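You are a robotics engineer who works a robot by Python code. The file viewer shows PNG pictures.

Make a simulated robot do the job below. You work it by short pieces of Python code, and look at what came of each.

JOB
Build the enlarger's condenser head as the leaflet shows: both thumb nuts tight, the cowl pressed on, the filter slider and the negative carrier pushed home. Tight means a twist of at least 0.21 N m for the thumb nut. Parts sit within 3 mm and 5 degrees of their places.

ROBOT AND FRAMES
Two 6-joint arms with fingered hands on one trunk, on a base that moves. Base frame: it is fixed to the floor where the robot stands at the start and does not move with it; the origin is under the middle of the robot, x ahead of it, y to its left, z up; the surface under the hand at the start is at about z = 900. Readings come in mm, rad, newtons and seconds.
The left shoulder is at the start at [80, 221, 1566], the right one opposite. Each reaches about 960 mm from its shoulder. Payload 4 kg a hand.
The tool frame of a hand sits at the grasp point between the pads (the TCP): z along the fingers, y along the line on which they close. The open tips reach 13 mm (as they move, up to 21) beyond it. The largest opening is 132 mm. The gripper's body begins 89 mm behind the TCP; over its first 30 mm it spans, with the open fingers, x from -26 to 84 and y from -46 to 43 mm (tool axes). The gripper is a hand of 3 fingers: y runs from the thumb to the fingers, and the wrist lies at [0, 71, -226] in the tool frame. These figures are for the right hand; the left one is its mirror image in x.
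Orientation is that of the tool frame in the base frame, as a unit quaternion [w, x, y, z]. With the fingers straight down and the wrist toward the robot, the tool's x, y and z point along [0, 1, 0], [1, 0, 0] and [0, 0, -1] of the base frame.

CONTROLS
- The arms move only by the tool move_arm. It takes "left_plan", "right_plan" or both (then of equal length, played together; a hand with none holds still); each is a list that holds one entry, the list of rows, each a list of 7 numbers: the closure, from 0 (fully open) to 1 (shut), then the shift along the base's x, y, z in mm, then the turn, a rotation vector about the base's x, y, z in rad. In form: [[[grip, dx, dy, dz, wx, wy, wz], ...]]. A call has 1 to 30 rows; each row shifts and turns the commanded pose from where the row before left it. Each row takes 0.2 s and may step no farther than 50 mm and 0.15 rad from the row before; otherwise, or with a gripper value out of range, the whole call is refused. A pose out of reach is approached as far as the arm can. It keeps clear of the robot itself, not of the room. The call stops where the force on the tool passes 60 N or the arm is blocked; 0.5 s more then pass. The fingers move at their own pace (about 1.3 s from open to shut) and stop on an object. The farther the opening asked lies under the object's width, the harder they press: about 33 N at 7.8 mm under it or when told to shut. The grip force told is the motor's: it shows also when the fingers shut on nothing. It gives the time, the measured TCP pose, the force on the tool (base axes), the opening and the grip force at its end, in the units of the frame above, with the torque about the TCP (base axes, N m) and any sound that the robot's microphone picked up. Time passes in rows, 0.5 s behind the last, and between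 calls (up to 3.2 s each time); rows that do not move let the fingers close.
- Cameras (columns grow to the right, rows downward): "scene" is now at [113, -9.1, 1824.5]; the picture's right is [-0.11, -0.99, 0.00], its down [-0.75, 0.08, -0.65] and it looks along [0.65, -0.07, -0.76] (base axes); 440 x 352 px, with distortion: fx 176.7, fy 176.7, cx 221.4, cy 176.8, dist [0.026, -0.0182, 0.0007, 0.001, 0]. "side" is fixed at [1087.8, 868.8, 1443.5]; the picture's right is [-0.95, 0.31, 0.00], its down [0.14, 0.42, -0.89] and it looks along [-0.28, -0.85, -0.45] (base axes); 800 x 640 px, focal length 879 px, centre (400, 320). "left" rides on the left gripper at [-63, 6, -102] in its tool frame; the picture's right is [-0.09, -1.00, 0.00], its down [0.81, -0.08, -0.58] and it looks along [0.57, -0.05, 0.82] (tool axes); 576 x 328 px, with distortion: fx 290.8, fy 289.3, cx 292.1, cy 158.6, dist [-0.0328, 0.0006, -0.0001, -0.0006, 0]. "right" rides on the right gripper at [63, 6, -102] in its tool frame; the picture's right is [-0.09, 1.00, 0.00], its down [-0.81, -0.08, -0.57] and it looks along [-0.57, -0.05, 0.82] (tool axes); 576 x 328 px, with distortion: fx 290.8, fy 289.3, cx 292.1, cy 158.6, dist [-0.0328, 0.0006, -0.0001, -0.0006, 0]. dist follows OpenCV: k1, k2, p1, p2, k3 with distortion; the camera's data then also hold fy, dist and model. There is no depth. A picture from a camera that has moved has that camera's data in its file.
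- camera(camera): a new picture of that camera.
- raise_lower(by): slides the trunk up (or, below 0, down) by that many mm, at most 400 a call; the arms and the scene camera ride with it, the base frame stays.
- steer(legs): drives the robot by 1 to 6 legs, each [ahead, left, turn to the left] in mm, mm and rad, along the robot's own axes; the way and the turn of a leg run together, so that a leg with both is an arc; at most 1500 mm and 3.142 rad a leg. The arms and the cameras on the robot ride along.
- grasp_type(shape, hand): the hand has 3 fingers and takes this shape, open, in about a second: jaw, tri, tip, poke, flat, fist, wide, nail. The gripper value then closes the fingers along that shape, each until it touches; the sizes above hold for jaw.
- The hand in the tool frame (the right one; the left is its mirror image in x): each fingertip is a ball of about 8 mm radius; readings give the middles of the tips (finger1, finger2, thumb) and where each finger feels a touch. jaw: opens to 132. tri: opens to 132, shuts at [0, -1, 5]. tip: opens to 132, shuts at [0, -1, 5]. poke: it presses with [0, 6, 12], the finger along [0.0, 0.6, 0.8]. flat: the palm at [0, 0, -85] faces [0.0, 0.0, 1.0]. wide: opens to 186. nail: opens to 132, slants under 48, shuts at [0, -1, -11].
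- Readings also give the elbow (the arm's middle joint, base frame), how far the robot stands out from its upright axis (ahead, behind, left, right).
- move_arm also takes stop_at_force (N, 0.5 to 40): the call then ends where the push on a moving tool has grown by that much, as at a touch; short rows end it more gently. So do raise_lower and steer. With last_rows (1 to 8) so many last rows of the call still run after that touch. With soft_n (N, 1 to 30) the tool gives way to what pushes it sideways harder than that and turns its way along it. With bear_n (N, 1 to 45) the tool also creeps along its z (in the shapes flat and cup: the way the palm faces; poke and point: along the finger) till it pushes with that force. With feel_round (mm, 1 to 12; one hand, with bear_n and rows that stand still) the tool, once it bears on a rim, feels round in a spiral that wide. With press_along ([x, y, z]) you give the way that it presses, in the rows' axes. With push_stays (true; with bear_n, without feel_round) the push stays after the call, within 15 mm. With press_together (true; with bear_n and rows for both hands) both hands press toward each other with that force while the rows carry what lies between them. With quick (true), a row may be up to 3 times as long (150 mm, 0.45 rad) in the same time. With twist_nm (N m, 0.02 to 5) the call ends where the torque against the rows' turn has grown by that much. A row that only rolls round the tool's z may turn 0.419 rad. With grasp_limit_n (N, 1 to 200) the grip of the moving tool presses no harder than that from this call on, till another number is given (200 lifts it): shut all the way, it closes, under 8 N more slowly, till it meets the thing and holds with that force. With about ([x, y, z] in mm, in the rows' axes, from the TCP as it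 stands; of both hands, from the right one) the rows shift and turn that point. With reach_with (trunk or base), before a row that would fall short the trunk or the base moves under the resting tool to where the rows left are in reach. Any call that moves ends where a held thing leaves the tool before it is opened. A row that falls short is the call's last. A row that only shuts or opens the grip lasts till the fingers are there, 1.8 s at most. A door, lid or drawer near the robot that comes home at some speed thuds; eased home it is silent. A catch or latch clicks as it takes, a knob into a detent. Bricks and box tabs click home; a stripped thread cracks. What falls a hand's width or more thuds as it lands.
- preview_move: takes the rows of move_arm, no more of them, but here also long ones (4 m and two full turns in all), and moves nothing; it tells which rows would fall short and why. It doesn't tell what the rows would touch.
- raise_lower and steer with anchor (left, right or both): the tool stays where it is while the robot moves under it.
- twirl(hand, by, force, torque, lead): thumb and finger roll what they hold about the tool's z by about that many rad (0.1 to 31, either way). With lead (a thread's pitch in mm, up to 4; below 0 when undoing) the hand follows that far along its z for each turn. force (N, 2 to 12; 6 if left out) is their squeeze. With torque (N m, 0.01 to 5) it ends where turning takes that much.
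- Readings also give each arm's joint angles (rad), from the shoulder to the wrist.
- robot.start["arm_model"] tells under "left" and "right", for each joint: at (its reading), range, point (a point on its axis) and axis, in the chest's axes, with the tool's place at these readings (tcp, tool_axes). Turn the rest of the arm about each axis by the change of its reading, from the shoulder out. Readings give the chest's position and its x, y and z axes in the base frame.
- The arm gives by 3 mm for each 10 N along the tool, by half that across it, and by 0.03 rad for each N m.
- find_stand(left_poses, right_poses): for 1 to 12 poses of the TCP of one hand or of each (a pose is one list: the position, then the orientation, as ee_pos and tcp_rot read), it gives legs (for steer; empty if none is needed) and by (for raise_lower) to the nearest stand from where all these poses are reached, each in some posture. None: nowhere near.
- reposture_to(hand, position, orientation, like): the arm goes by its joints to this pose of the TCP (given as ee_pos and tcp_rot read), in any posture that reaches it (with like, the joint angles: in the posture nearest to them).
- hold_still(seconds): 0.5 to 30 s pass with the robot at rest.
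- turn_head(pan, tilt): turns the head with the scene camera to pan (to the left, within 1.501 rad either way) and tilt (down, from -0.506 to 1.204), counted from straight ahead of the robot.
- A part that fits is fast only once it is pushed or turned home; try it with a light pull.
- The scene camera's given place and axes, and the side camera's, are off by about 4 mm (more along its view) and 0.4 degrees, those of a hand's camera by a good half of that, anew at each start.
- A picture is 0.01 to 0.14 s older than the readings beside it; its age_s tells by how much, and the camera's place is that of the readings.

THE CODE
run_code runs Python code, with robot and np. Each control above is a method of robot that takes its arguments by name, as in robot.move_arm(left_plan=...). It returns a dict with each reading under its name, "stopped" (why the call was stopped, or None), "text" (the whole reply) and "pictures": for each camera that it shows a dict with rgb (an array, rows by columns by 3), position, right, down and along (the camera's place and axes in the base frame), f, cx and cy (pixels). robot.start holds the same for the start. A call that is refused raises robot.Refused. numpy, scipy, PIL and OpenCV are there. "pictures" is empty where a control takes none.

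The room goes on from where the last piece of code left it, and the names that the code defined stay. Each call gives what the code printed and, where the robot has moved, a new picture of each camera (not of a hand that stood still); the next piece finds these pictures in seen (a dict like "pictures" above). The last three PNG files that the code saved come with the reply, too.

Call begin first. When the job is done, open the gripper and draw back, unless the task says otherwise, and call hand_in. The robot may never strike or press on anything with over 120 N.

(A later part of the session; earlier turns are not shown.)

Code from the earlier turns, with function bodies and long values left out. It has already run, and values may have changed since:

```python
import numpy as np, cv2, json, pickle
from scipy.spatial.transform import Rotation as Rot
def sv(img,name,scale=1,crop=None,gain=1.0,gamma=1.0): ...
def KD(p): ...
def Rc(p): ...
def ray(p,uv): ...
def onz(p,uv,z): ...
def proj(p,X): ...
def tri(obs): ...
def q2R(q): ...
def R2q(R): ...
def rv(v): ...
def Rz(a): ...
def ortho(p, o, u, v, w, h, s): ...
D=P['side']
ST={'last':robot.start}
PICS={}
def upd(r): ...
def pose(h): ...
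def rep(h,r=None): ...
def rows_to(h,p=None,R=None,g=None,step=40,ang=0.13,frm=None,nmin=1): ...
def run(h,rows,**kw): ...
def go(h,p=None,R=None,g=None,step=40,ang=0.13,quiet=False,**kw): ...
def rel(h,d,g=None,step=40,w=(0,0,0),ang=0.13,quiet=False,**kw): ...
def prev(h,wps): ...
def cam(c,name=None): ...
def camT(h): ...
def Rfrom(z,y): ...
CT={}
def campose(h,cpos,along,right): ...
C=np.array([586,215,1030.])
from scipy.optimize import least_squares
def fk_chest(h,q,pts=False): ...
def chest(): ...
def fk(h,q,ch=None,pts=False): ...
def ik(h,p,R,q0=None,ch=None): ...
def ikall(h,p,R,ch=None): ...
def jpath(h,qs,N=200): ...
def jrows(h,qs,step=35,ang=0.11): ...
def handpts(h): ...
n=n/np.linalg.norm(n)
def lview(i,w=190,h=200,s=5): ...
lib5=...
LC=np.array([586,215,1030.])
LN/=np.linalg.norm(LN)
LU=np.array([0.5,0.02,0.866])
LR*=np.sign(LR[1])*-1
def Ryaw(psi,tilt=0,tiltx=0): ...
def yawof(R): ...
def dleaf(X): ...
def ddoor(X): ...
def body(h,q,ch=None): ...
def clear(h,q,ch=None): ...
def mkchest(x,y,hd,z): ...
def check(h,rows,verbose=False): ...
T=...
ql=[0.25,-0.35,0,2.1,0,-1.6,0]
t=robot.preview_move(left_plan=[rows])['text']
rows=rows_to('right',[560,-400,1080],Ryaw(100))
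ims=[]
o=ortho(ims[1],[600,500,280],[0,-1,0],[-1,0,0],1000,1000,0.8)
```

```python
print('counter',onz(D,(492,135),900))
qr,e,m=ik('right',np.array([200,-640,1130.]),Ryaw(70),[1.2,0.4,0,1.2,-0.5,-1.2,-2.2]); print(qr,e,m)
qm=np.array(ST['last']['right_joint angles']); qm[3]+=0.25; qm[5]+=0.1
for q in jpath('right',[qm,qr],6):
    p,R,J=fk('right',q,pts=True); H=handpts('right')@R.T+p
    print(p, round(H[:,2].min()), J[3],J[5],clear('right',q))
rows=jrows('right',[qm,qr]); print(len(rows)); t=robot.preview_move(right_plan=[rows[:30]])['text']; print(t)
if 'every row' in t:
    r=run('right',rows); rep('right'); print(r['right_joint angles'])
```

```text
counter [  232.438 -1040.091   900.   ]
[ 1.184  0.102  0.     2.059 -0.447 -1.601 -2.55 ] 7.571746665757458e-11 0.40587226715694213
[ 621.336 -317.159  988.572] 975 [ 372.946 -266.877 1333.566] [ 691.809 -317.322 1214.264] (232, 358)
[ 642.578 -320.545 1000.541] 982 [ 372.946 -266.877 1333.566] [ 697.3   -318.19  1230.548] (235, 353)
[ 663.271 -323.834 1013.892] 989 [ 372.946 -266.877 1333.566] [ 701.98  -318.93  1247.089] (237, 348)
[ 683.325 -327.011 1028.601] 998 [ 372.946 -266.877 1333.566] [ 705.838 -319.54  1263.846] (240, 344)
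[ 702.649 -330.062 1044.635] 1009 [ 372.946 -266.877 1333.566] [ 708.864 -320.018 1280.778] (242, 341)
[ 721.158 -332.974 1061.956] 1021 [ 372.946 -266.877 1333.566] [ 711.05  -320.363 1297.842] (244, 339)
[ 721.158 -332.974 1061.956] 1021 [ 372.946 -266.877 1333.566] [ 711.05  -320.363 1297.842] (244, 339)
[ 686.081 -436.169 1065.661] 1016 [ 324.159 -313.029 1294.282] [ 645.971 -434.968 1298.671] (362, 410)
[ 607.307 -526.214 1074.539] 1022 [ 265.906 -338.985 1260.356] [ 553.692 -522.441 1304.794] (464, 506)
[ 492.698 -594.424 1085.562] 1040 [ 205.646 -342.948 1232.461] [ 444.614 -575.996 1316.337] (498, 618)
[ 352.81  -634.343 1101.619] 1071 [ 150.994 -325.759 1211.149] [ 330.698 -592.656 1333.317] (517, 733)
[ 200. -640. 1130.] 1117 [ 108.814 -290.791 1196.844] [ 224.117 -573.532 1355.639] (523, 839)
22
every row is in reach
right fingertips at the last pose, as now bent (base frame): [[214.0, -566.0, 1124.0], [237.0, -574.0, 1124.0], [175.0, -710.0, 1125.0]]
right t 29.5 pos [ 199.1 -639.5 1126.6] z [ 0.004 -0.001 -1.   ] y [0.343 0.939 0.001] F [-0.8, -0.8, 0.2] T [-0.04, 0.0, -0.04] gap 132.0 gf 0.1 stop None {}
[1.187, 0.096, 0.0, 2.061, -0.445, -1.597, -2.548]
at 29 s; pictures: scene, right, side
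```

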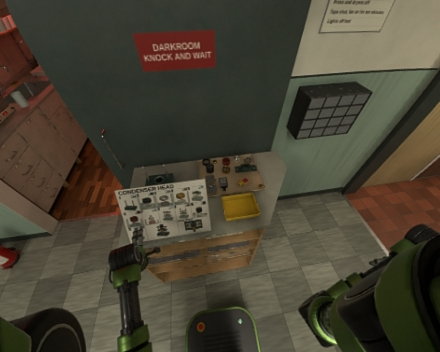

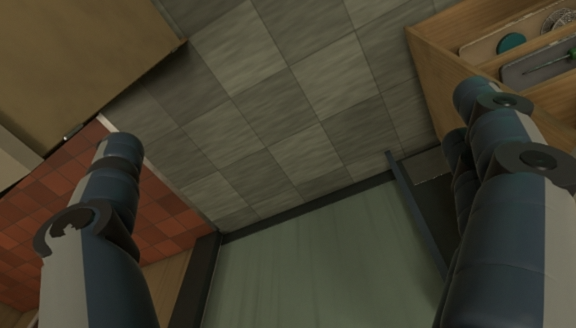

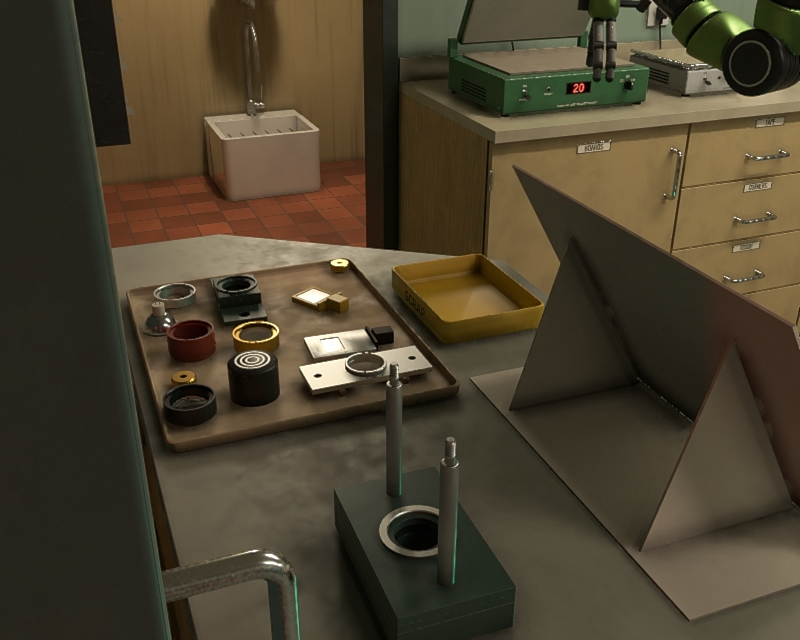

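```python
lib6 = r'''
def where():
    x,y,hd=ST['last']['robot x, y, heading']; A=chest()[1]
    return x,y,np.arctan2(A[1,0],A[0,0])
def drive(x,y,**kw):
    x0,y0,hd=where(); d=Rz(-hd)@np.array([x-x0,y-y0,0])
    r=upd(robot.steer(legs=[[float(d[0]),float(d[1]),0.0]],**kw)); print('drive',r['stopped'],r['robot x, y, heading'],r['chest position'],r['stands out']); return r
def trunk(z,**kw):
    by=float(z-ST['last']['chest position'][2]); lo,hi=ST['last']['trunk travel left (down, up)']; by=min(by,hi)
    r=upd(robot.raise_lower(by=by,**kw)); print('trunk',r['stopped'],r['chest position'],r['trunk travel left (down, up)']); return r
'''
open('lib6.py','w').write(lib6); exec(lib6)
r=upd(robot.steer(legs=[[0,0,0.873]])); print(r['stopped'],r['robot x, y, heading'],r['chest position'],r['chest axes'])
r=drive(140,-40)
upd(robot.turn_head(pan=-0.7,tilt=0.8)); rep('right'); rep('left')
```

```text
None [1.7, -0.0, 0.884] [3.1, 0.8, 1565.4] [[0.6342, 0.7731, -0.0008], [-0.7731, 0.6342, 0.001], [0.0012, 0.0, 1.0]]
drive None [136.4, -39.6, 0.884] [137.1, -38.2, 1565.3] [509.0, 290.0, 348.0, 723.0]
right t 35.9 pos [ 758.  -288.  1127.9] z [-0.001  0.002 -1.   ] y [-0.513  0.858  0.002] F [0.3, -0.3, -0.4] T [0.0, -0.01, -0.02] gap 132.0 gf 0.2 stop None {}
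left t 35.9 pos [ 173.2  500.6 1021.8] z [ 0.322  0.68  -0.659] y [0.28  0.596 0.752] F [0.3, 0.3, 0.4] T [0.02, 0.0, -0.02] gap 131.9 gf 0.0 stop None {}
at 36 s; pictures: scene, right, left, side
```

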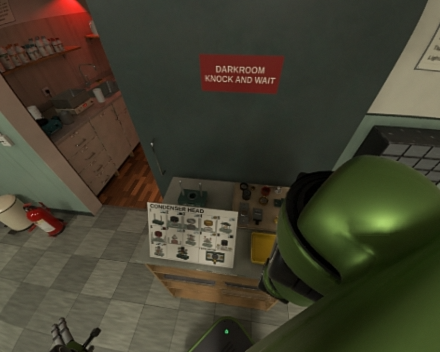

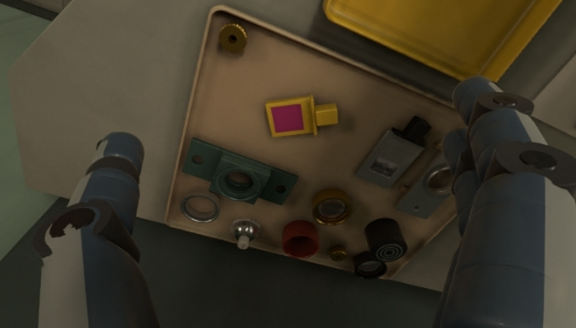

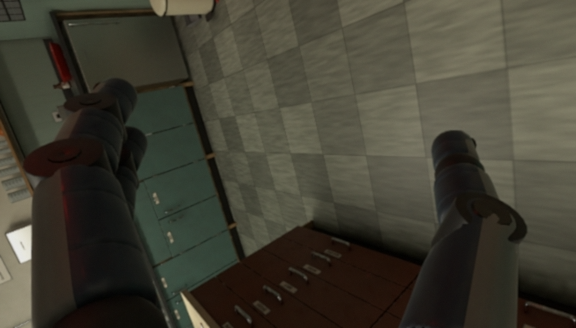

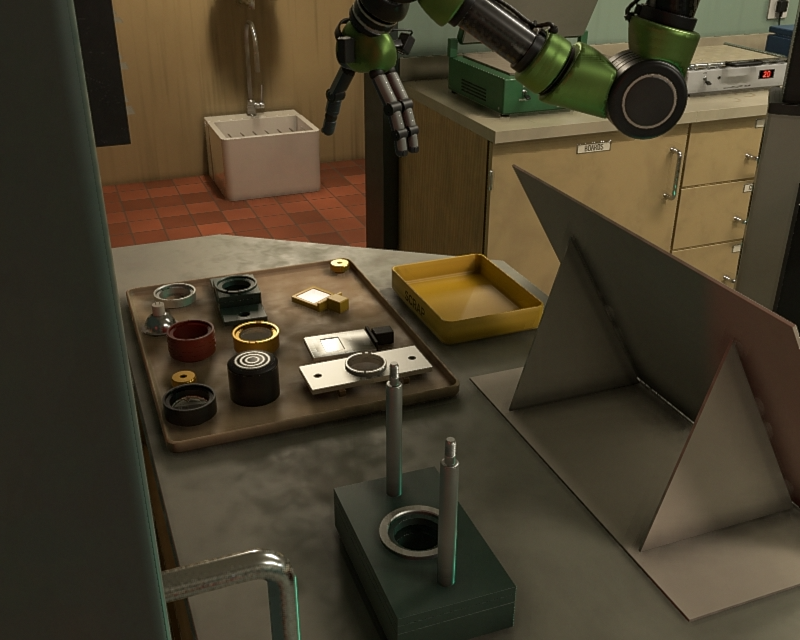

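```python
S=seen['scene']
print([onz(S,(220,318.5),z) for z in (0,200,300,400)], onz(S,(179,298),0), onz(S,(266,312),0), onz(S,(148,265),900),onz(S,(260,289),900))
sv(S['rgb'],'a.png',5,(130,240,300,352),gain=1.7)
sv(seen['side']['rgb'],'b.png',4,(300,0,520,170),gain=1.5)
PICS['R0']=seen['right']
sv(ortho(seen['right'],[1130,90,905],[0,-1,0],[-1,0,0],500,420,2.5),'c.png',gain=1.8)
```

```text
[array([412.7  ,  45.801,   0.   ]), array([393.438,  40.783, 200.   ]), array([383.807,  38.274, 300.   ]), array([374.176,  35.765, 400.   ])] [481.676 419.27    0.   ] [ 525.488 -317.846    0.   ] [461.152 410.209 900.   ] [ 462.085 -133.963  900.   ]
at 36 s; pictures: a.png, b.png, c.png
```

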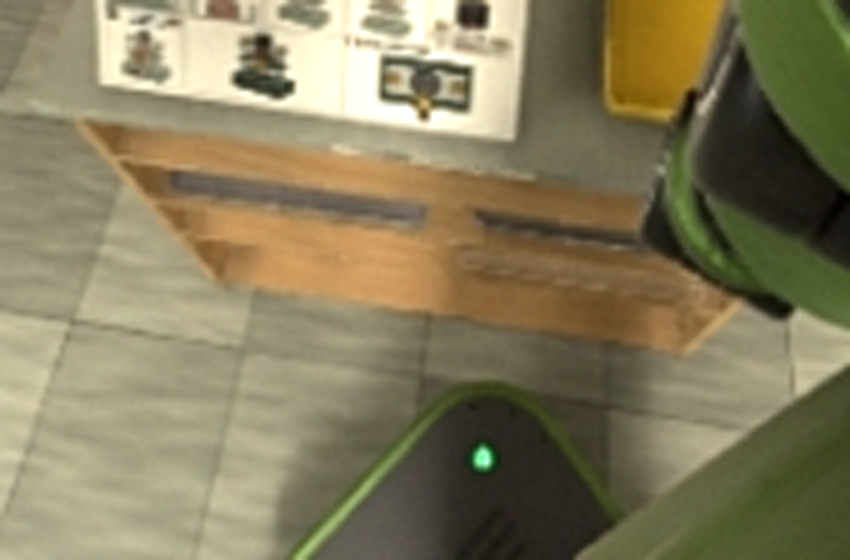

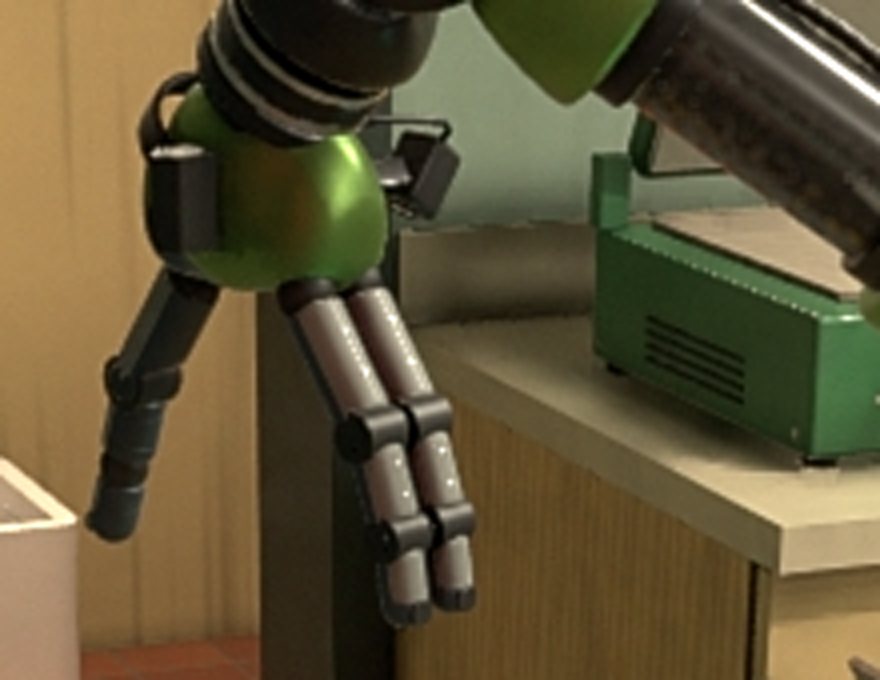

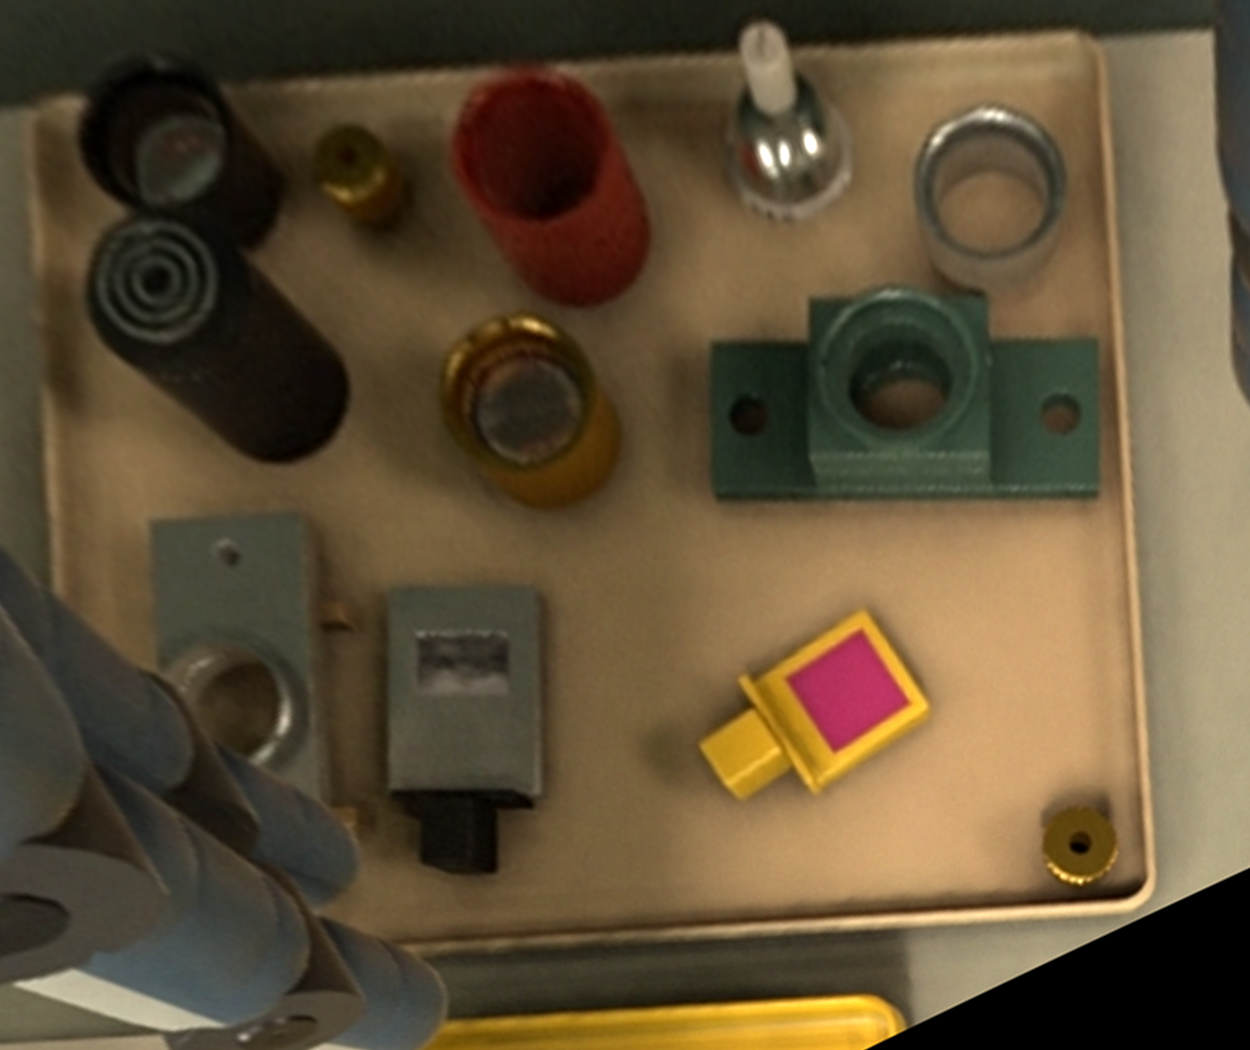

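```python
drive(203,-60)
upd(robot.turn_head(pan=-0.55,tilt=0.8))
lib7 = r'''
def lookpose(h,target,R,dist,off=(0,0)):
    # TCP position so that the target lies at dist along the camera ray through normalized offset
    o,M=CT[h]; d=M.T@np.array([off[0],off[1],1.]); d/=np.linalg.norm(d)
    return np.array(target,float)-R@(o+d*dist)
def safe_go(h,p=None,R=None,g=None,step=35,ang=0.12,minc=(8,0),quiet=False,**kw):
    rows=rows_to(h,p,R,g,step,ang); w,q=check(h,rows)
    if w[0]<minc[0] or w[1]<minc[1] or w[3]>1.5:
        print('NOT MOVED',w,q); return None
    r=run(h,rows,**kw)
    if not quiet or r['stopped']: rep(h,r)
    return r
def snap(name,h='right',n=2):
    p=cam(h); ims=[p['rgb'].astype(np.float32)]+[cam(h)['rgb'].astype(np.float32) for _ in range(n-1)]
    p=dict(p); p['rgb']=np.clip(np.mean(ims,0)+.5,0,255).astype(np.uint8)
    p['tcp']=pose(h); p['hand']=h; p['tips']=np.array(ST['last'][h+'_fingertips']); PICS[name]=p; pickle.dump(p,open('pic_'+name+'.pkl','wb')); return p
'''
open('lib7.py','w').write(lib7); exec(lib7)
F0=np.array([850,-230,910.])
VW=[]
for psi,tilt,tx,dist,off in [(120,0,0,260,(0,-0.2)),(120,20,0,210,(0,0)),(90,20,0,220,(0,0)),(60,10,0,230,(0,-0.1)),(60,30,0,200,(0.1,0.1)),(100,35,0,250,(0,0)),(135,35,-10,200,(0,0)),(135,0,0,210,(0.1,-0.25)),(135,-15,0,260,(0,-0.3))]:
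    R=Ryaw(psi,tilt,tx); p=lookpose('right',F0,R,dist,off); q,e,m=ik('right',p,R)
    print(psi,tilt,p,(R@CT['right'][1][2]),q,round(e,1),round(m,2),clear('right',q),(handpts('right')@R.T+p)[:,2].min()); VW.append((p,R))
```

```text
drive None [202.7, -59.8, 0.887] [202.1, -60.7, 1565.6] [509.0, 290.0, 349.0, 722.0]
120 0 [ 813.902 -245.554 1046.173] [ 0.52   0.238 -0.82 ] [ 1.009 -0.041  0.     1.963 -0.544 -1.471 -2.288] 0.0 0.54 (140, 242) 1033.1729215077248
120 20 [ 822.918 -238.616  994.738] [ 0.247  0.081 -0.966] [ 0.882  0.129  0.     1.574 -0.761 -1.576 -2.273] 0.0 0.43 (96, 187) 972.9452063139421
90 20 [ 819.69  -223.386 1004.393] [ 0.255 -0.053 -0.966] [ 0.912  0.247  0.     1.447 -0.761 -1.91  -1.908] 0.0 0.1 (106, 145) 982.6003779488736
60 10 [ 827.319 -210.744 1015.377] [ 0.336 -0.256 -0.907] [ 0.961  0.197  0.     1.55  -0.638 -2.007 -1.441] 29.6 0.0 (117, 166) 997.7123991480103
60 30 [ 815.128 -224.601  985.558] [ 0.045 -0.088 -0.995] [ 1.048  0.522  0.     0.853 -0.554 -2.007 -1.549] 34.2 0.0 (148, 80) 960.3000340588728
100 35 [ 843.912 -222.727 1038.978] [ 0.006 -0.053 -0.999] [ 0.868  0.431  0.     1.199 -0.861 -1.952 -2.157] 0.0 0.06 (105, 82) 1012.2689949463256
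135 35 [ 850.272 -237.215  989.068] [-0.065  0.062 -0.996] [ 0.847  0.333  0.     1.223 -0.783 -1.587 -2.485] 0.0 0.42 (90, 116) 960.8965379802053
135 0 [ 854.896 -251.096 1003.215] [ 0.441  0.365 -0.82 ] [ 1.044  0.014  0.     1.776 -0.415 -1.222 -2.485] 0.0 0.52 (136, 202) 990.2151381246068
135 -15 [ 810.621 -265.921 1045.737] [ 0.577  0.501 -0.645] [ 1.263 -0.152  0.     2.05  -0.083 -1.164 -2.633] 0.0 0.37 (184, 269) 1025.9326412857467
at 39 s; pictures: scene, right, left, side
```

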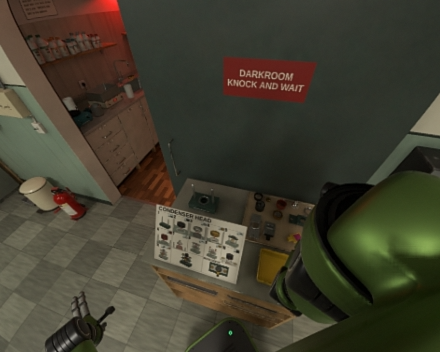

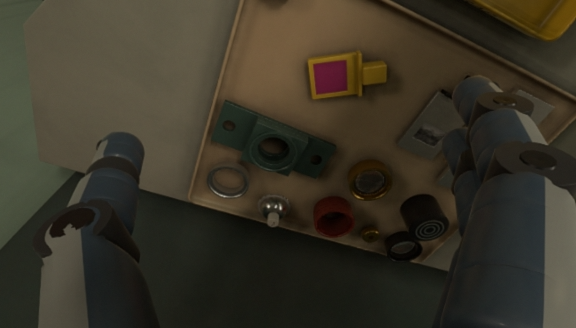

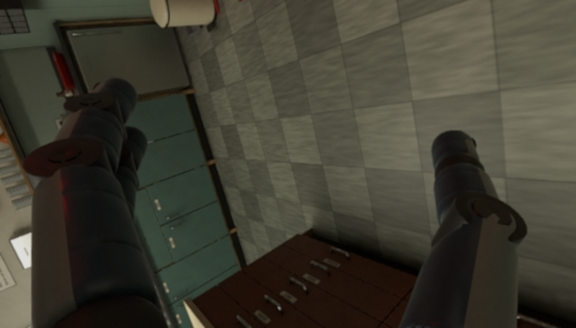

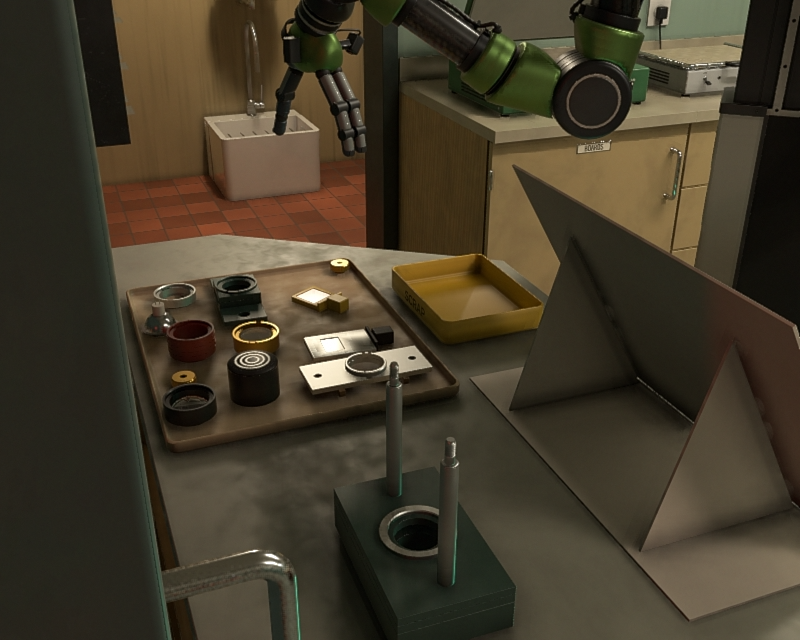

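```python
k=0
for psi,tilt,tx,dist,off in [(120,0,0,260,(0,-0.2)),(120,20,0,215,(0,0)),(92,15,0,220,(0,0)),(80,0,0,230,(0,-0.1)),(105,32,0,250,(0,0)),(135,35,-10,215,(0,0)),(135,0,0,210,(0.1,-0.25)),(150,0,0,240,(-0.2,-0.1)),(135,-15,0,260,(0,-0.3))]:
    R=Ryaw(psi,tilt,tx); p=lookpose('right',F0,R,dist,off)
    r=safe_go('right',p,R,quiet=True)
    if r is not None and not r['stopped']:
        upd(robot.hold_still(seconds=0.5)); snap('c%d'%k); k+=1
print(k)
ims=[PICS['c%d'%i]['rgb'] for i in range(k)]
while len(ims)%3: ims.append(ims[0]*0)
sv(np.vstack([np.hstack(ims[i:i+3]) for i in range(0,len(ims),3)]),'a.png',gain=1.7)
for i in range(k):
    p=PICS['c%d'%i]; t,R=p['tcp']; print(R.T@(p['position']-t), Rot.from_matrix((Rc(p)@R)@CT['right'][1].T).as_rotvec()*1000)
```

```text
9
[  62.997    5.749 -103.622] [ 1.746  1.798 -0.088]
[  63.577    6.234 -102.908] [ 0.858 -0.649  0.421]
[  62.717    6.644 -101.887] [5.515 2.027 1.306]
[  62.922    6.033 -102.   ] [ 2.961 -1.333  1.125]
[  63.281    6.234 -101.815] [ 5.189 -0.622  1.801]
[  63.633    7.106 -104.076] [1.552 1.42  1.387]
[  64.237    5.794 -103.377] [ 2.895 -0.101  2.022]
[  63.609    5.867 -104.116] [ 5.686 -1.222  1.455]
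[  62.778    7.101 -103.045] [ 4.125 -0.554 -0.197]
at 57 s; pictures: scene, right, side, a.png
```

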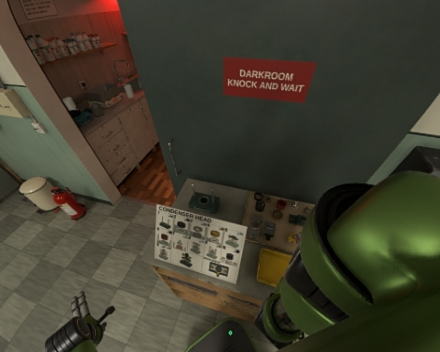

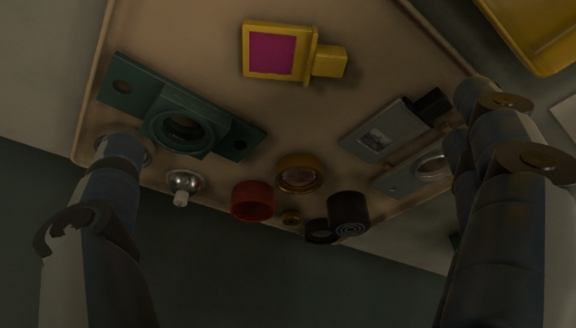

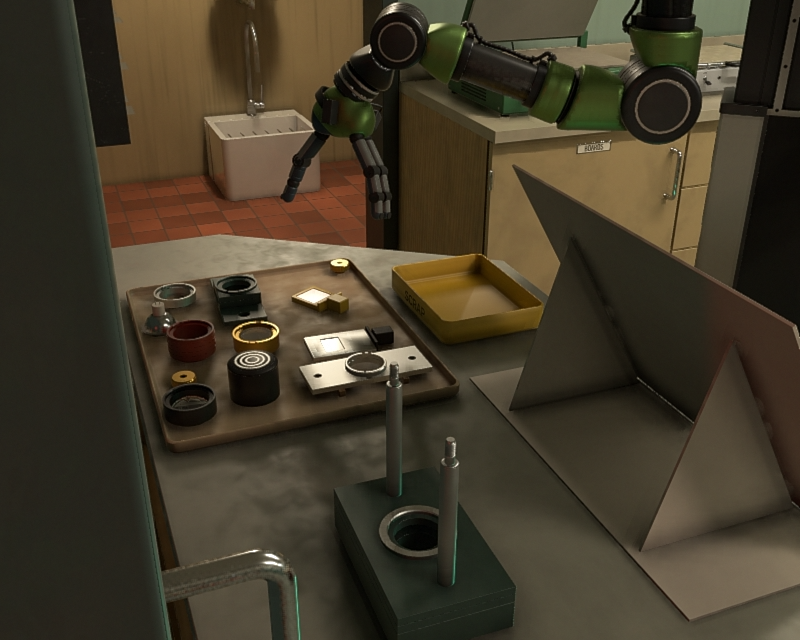

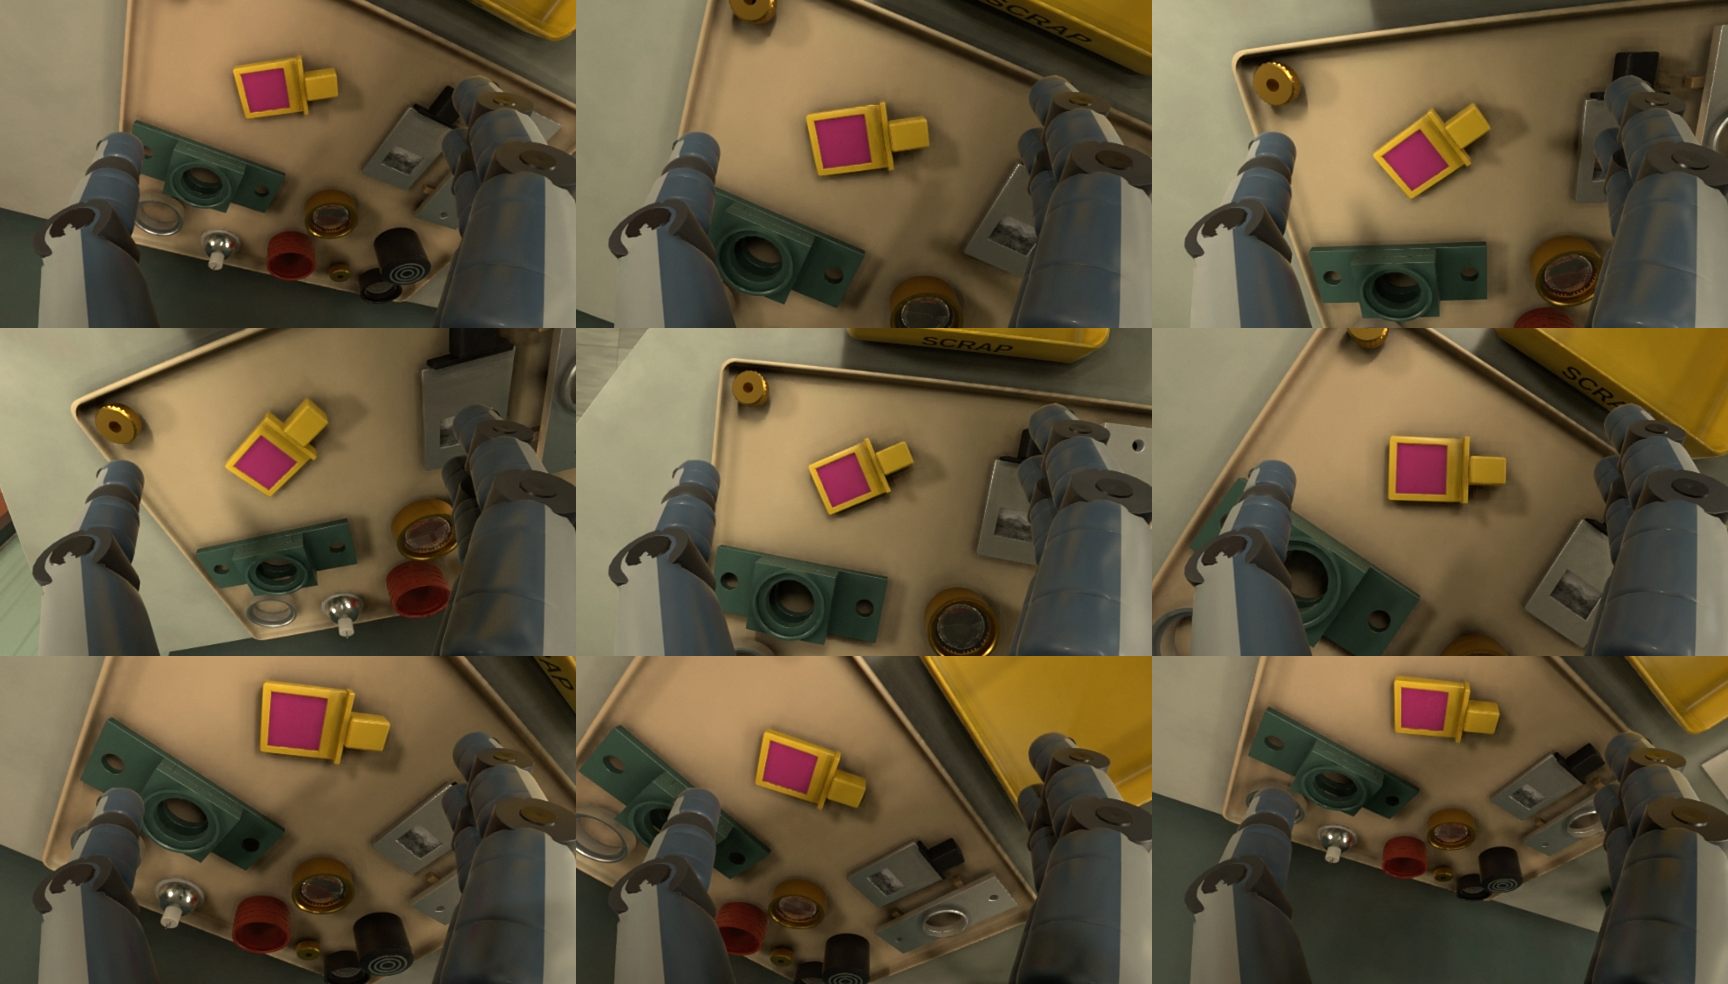

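```python
from scipy.ndimage import map_coordinates, gaussian_filter
def magenta(p):
    im=p['rgb'].astype(float); s=(im[...,0]+im[...,2]-2*im[...,1])/(im.sum(2)+20)
    m=((im[...,2]>im[...,1]*1.25)&(im[...,0]>im[...,1]*1.8)&(im[...,0]>35)).astype(np.uint8)
    m=cv2.morphologyEx(m,cv2.MORPH_OPEN,np.ones((3,3)))
    cs,_=cv2.findContours(m,cv2.RETR_EXTERNAL,cv2.CHAIN_APPROX_NONE); c=max(cs,key=cv2.contourArea)
    W=onz(p,c[:,0,:].astype(float),912); rect=cv2.boxPoints(cv2.minAreaRect(W[:,:2].astype(np.float32)))
    ce=rect.mean(0); rect=rect[np.argsort(np.arctan2(*(rect-ce).T[::-1]))]
    quad=proj(p,np.c_[rect,[912]*4]); g=im[...,1]; lines=[]
    for i in range(4):
        a,b=quad[i],quad[(i+1)%4]; t=(b-a)/np.linalg.norm(b-a); nn=np.array([-t[1],t[0]]); nn*=np.sign(nn@(a-quad.mean(0))); pts=[]
        for f in np.linspace(.15,.85,15):
            ss=np.arange(-4,4.01,.1); xy=a+(b-a)*f+ss[:,None]*nn
            v=gaussian_filter(map_coordinates(g,xy.T[::-1],order=3),4); d=np.gradient(v); pts.append(xy[np.argmax(d)])
        pts=np.array(pts); c0=pts.mean(0); u=np.linalg.svd(pts-c0)[2][1]; lines.append((u,u@c0))
    return np.array([np.linalg.solve([lines[i-1][0],lines[i][0]],[lines[i-1][1],lines[i][1]]) for i in range(4)])
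names=['c%d'%i for i in range(9)]
OBS={k:magenta(PICS[k]) for k in names}
for j in range(4): print(tri([(PICS[k],OBS[k][j]) for k in names]))
def corr(p,x,mode):
    q=dict(p)
    if mode=='cam':
        M=Rc(p); q['position']=p['position']+M.T@x[:3]; M=rv(x[3:6])@M
    else:
        t,R=p['tcp']; M=CTm[1]@R.T; q['position']=t+R@CTm[0]+M.T@x[:3]; M=rv(x[3:6])@M
    q['right'],q['down'],q['along']=M; return q
CTm=(np.mean([PICS[k]['tcp'][1].T@(PICS[k]['position']-PICS[k]['tcp'][0]) for k in names],0), Rot.from_matrix([Rc(PICS[k])@PICS[k]['tcp'][1] for k in names]).mean().as_matrix())
X0=np.array([tri([(PICS[k],OBS[k][j]) for k in names])[0] for j in range(4)])
for mode in ['cam','tcp']:
    def f(x): return np.r_[np.concatenate([(proj(corr(PICS[k],x,mode),x[6:].reshape(4,3))-OBS[k]).ravel() for k in names]),x[:3]/2*.3,x[3:6]/0.004*.3]
    s=least_squares(f,np.r_[np.zeros(6),X0.ravel()]); print(mode,s.x[:3],s.x[3:6]*1000,s.x[6:].reshape(4,3),np.std(s.fun)); print(s.fun[:-6].reshape(9,4,2).mean(1))
```

```text
(array([ 844.595, -275.506,  914.353]), [[0.3, 0.6], [-0.2, 0.2], [1.1, -0.3], [-0.7, 0.4], [-0.3, -0.1], [-0.6, -0.4], [1.3, 1.4], [0.6, -1.2], [-0.7, -0.2]])
(array([ 874.934, -255.751,  913.712]), [[0.6, 0.4], [0.1, -0.0], [1.2, -0.6], [-0.6, 0.5], [-0.3, 0.0], [-1.0, -0.7], [0.9, 1.2], [0.8, -1.0], [-1.1, 0.1]])
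(array([ 855.027, -225.607,  913.99 ]), [[0.2, 0.8], [-0.2, -0.2], [1.3, -0.5], [-0.4, 0.2], [-0.3, -0.1], [-1.0, -0.7], [0.8, 1.2], [0.5, -1.2], [-0.6, 0.2]])
(array([ 824.759, -245.407,  914.544]), [[0.4, 0.8], [-0.2, -0.0], [1.2, -0.6], [-0.8, 0.2], [-0.3, -0.2], [-0.9, -0.4], [1.0, 1.4], [0.6, -1.1], [-0.9, 0.1]])
cam [2.917 0.108 3.333] [-2.385 12.21  -6.099] [[ 843.9   -274.509  914.741]
 [ 873.97  -255.329  914.046]
 [ 854.565 -225.473  914.419]
 [ 824.628 -244.643  914.938]] 0.5559735423996434
[[ 0.589  0.445]
 [-0.177  0.18 ]
 [ 1.05  -0.322]
 [-0.938  0.248]
 [ 0.142  0.005]
 [-0.775 -0.348]
 [ 0.828  0.357]
 [ 0.12  -0.201]
 [-0.897 -0.36 ]]
tcp [ 1.308 -2.706  1.497] [8.64  5.162 0.676] [[ 844.231 -275.285  913.655]
 [ 874.483 -255.665  913.146]
 [ 854.765 -225.606  913.097]
 [ 824.592 -245.295  913.466]] 0.43586805797737727
[[-0.607  0.297]
 [-0.115 -0.583]
 [ 1.098  0.216]
 [-0.64  -0.065]
 [ 0.055 -0.031]
 [-0.498  0.158]
 [ 0.076 -0.039]
 [-0.048  0.043]
 [ 0.653  0.056]]
at 57 s; pictures: none, as the robot has not moved
```

```python
k=0
for tgt,psi,tilt,dist,off in [((1010,-270,915),110,10,235,(0,0)),((1010,-270,915),135,10,235,(0,0)),((1000,-140,915),135,15,245,(0,0)),((1000,-140,915),100,5,245,(0,0)),((1020,-20,915),110,5,250,(0,0)),((1020,-20,915),150,15,250,(0,0)),((850,-60,915),150,25,270,(0,0))]:
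    R=Ryaw(psi,tilt); p=lookpose('right',tgt,R,dist,off); print(p,(handpts('right')@R.T+p)[:,2].min())
    r=safe_go('right',p,R,quiet=True,minc=(15,10))
    if r is not None and not r['stopped']:
        upd(robot.hold_still(seconds=0.5)); snap('d%d'%k); k+=1
def sheet(keys,name,gain=1.7,nc=3):
    ims=[PICS[i]['rgb'] for i in keys]
    while len(ims)%nc: ims.append(ims[0]*0)
    sv(np.vstack([np.hstack(ims[i:i+nc]) for i in range(0,len(ims),nc)]),name,gain=gain)
sheet(['d%d'%i for i in range(k)],'a.png')
```

```text
[ 958.112 -280.993 1016.295] 998.6301372146693
[ 967.619 -301.892 1016.295] 998.6301372146693
[ 961.235 -167.519 1029.883] 1010.0790576003087
[ 933.516 -143.648 1019.999] 1004.607866604393
[ 952.738  -35.735 1024.332] 1008.9412430086073
[ 988.602  -57.945 1034.581] 1014.7772440045067
[ 826.73   -81.726 1060.878] 1037.2625414817976
at 71 s; pictures: scene, right, side, a.png
```

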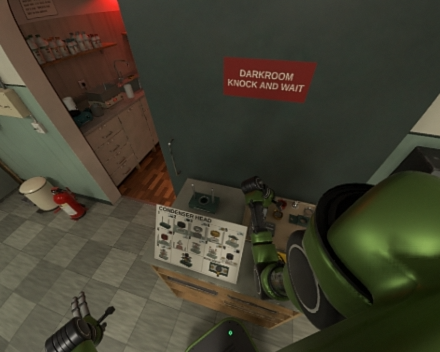

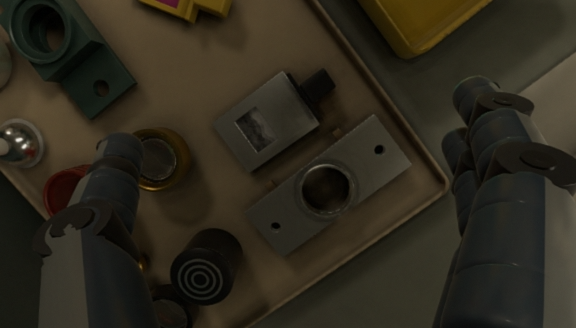

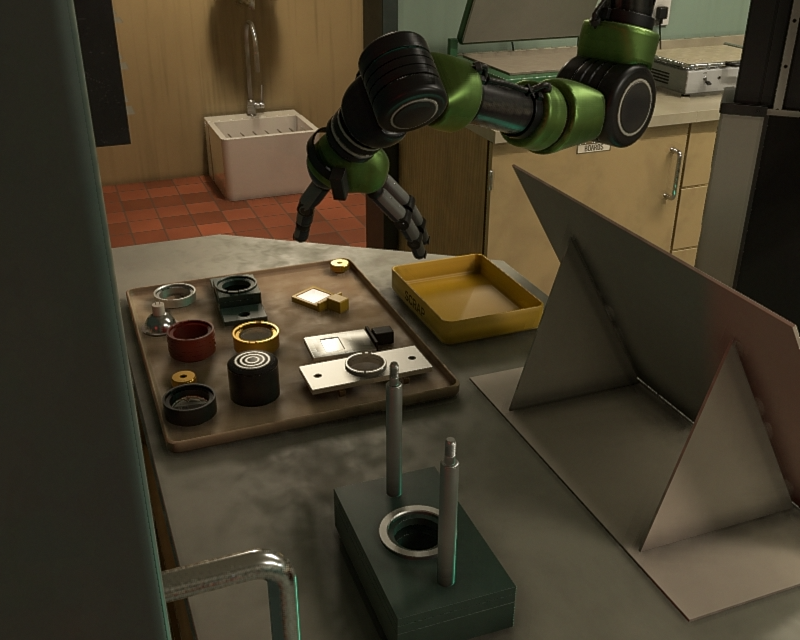

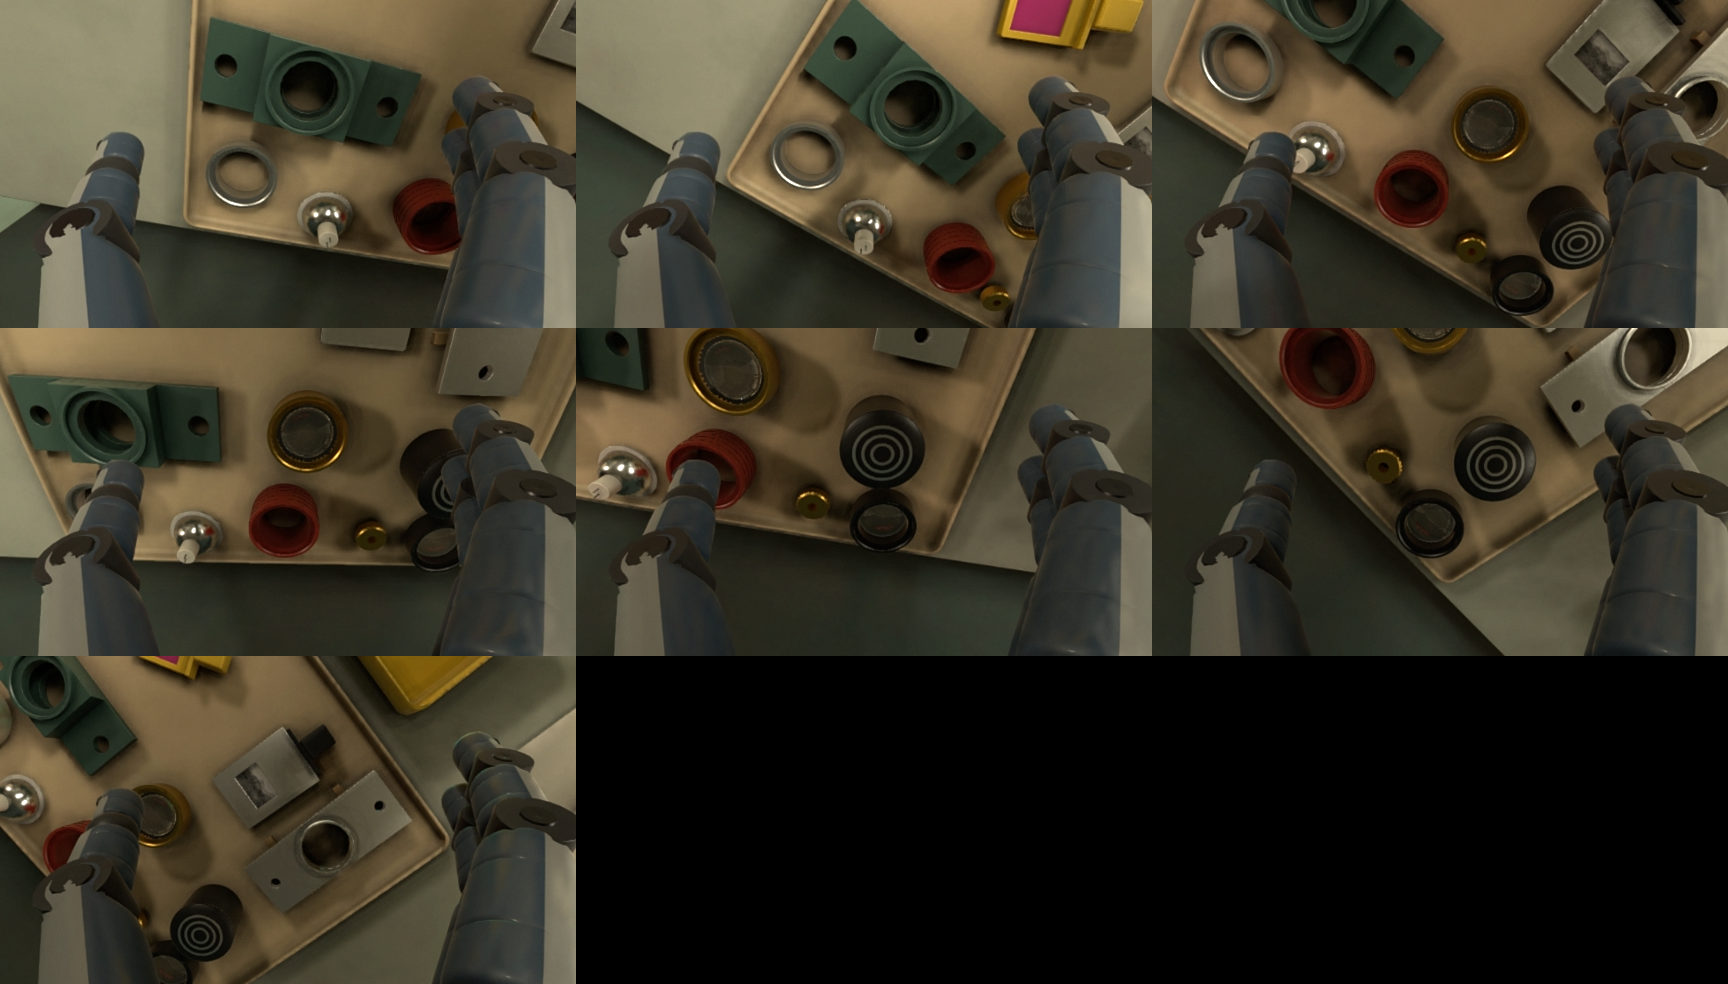

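```python
safe_go('right',[880,0,1130],Ryaw(150,10))
k=0
B0=np.array([883,308,960.])
for psi,tilt,dist,off in [(180,10,300,(0,0)),(190,25,280,(0,0)),(150,20,280,(0,0)),(120,10,290,(0,0)),(135,-5,310,(0,0))]:
    R=Ryaw(psi,tilt); p=lookpose('right',B0,R,dist,off); print(p,(handpts('right')@R.T+p)[:,2].min())
    if (handpts('right')@R.T+p)[:,2].min()<1085: p[2]+=1085-(handpts('right')@R.T+p)[:,2].min()
    r=safe_go('right',p,R,quiet=True,minc=(15,10))
    if r is not None and not r['stopped']:
        upd(robot.hold_still(seconds=0.5)); snap('b%d'%k); PICS['sb%d'%k]=cam('side'); k+=1
sheet(['b%d'%i for i in range(k)],'a.png')
```

```text
right t 72.4 pos [ 880.6    2.  1127.5] z [-0.089 -0.153 -0.984] y [-0.867  0.498  0.001] F [0.2, -0.3, 0.3] T [-0.01, 0.03, 0.03] gap 132.0 gf 0.0 stop None {}
[ 872.106  228.274 1120.224] 1102.5595396368378
[ 878.907  274.635 1115.718] 1092.1030302571712
[ 851.694  273.424 1112.324] 1090.531407758463
[ 812.4    279.201 1111.158] 1093.493477725735
NOT MOVED [102, 165, np.float64(0.0), np.float64(13.1)] [-0.022  0.792  0.     0.879 -0.658 -2.007 -1.462]
[ 786.623  227.787 1101.804] 1086.4129507463824
at 82 s; pictures: scene, right, side, a.png
```

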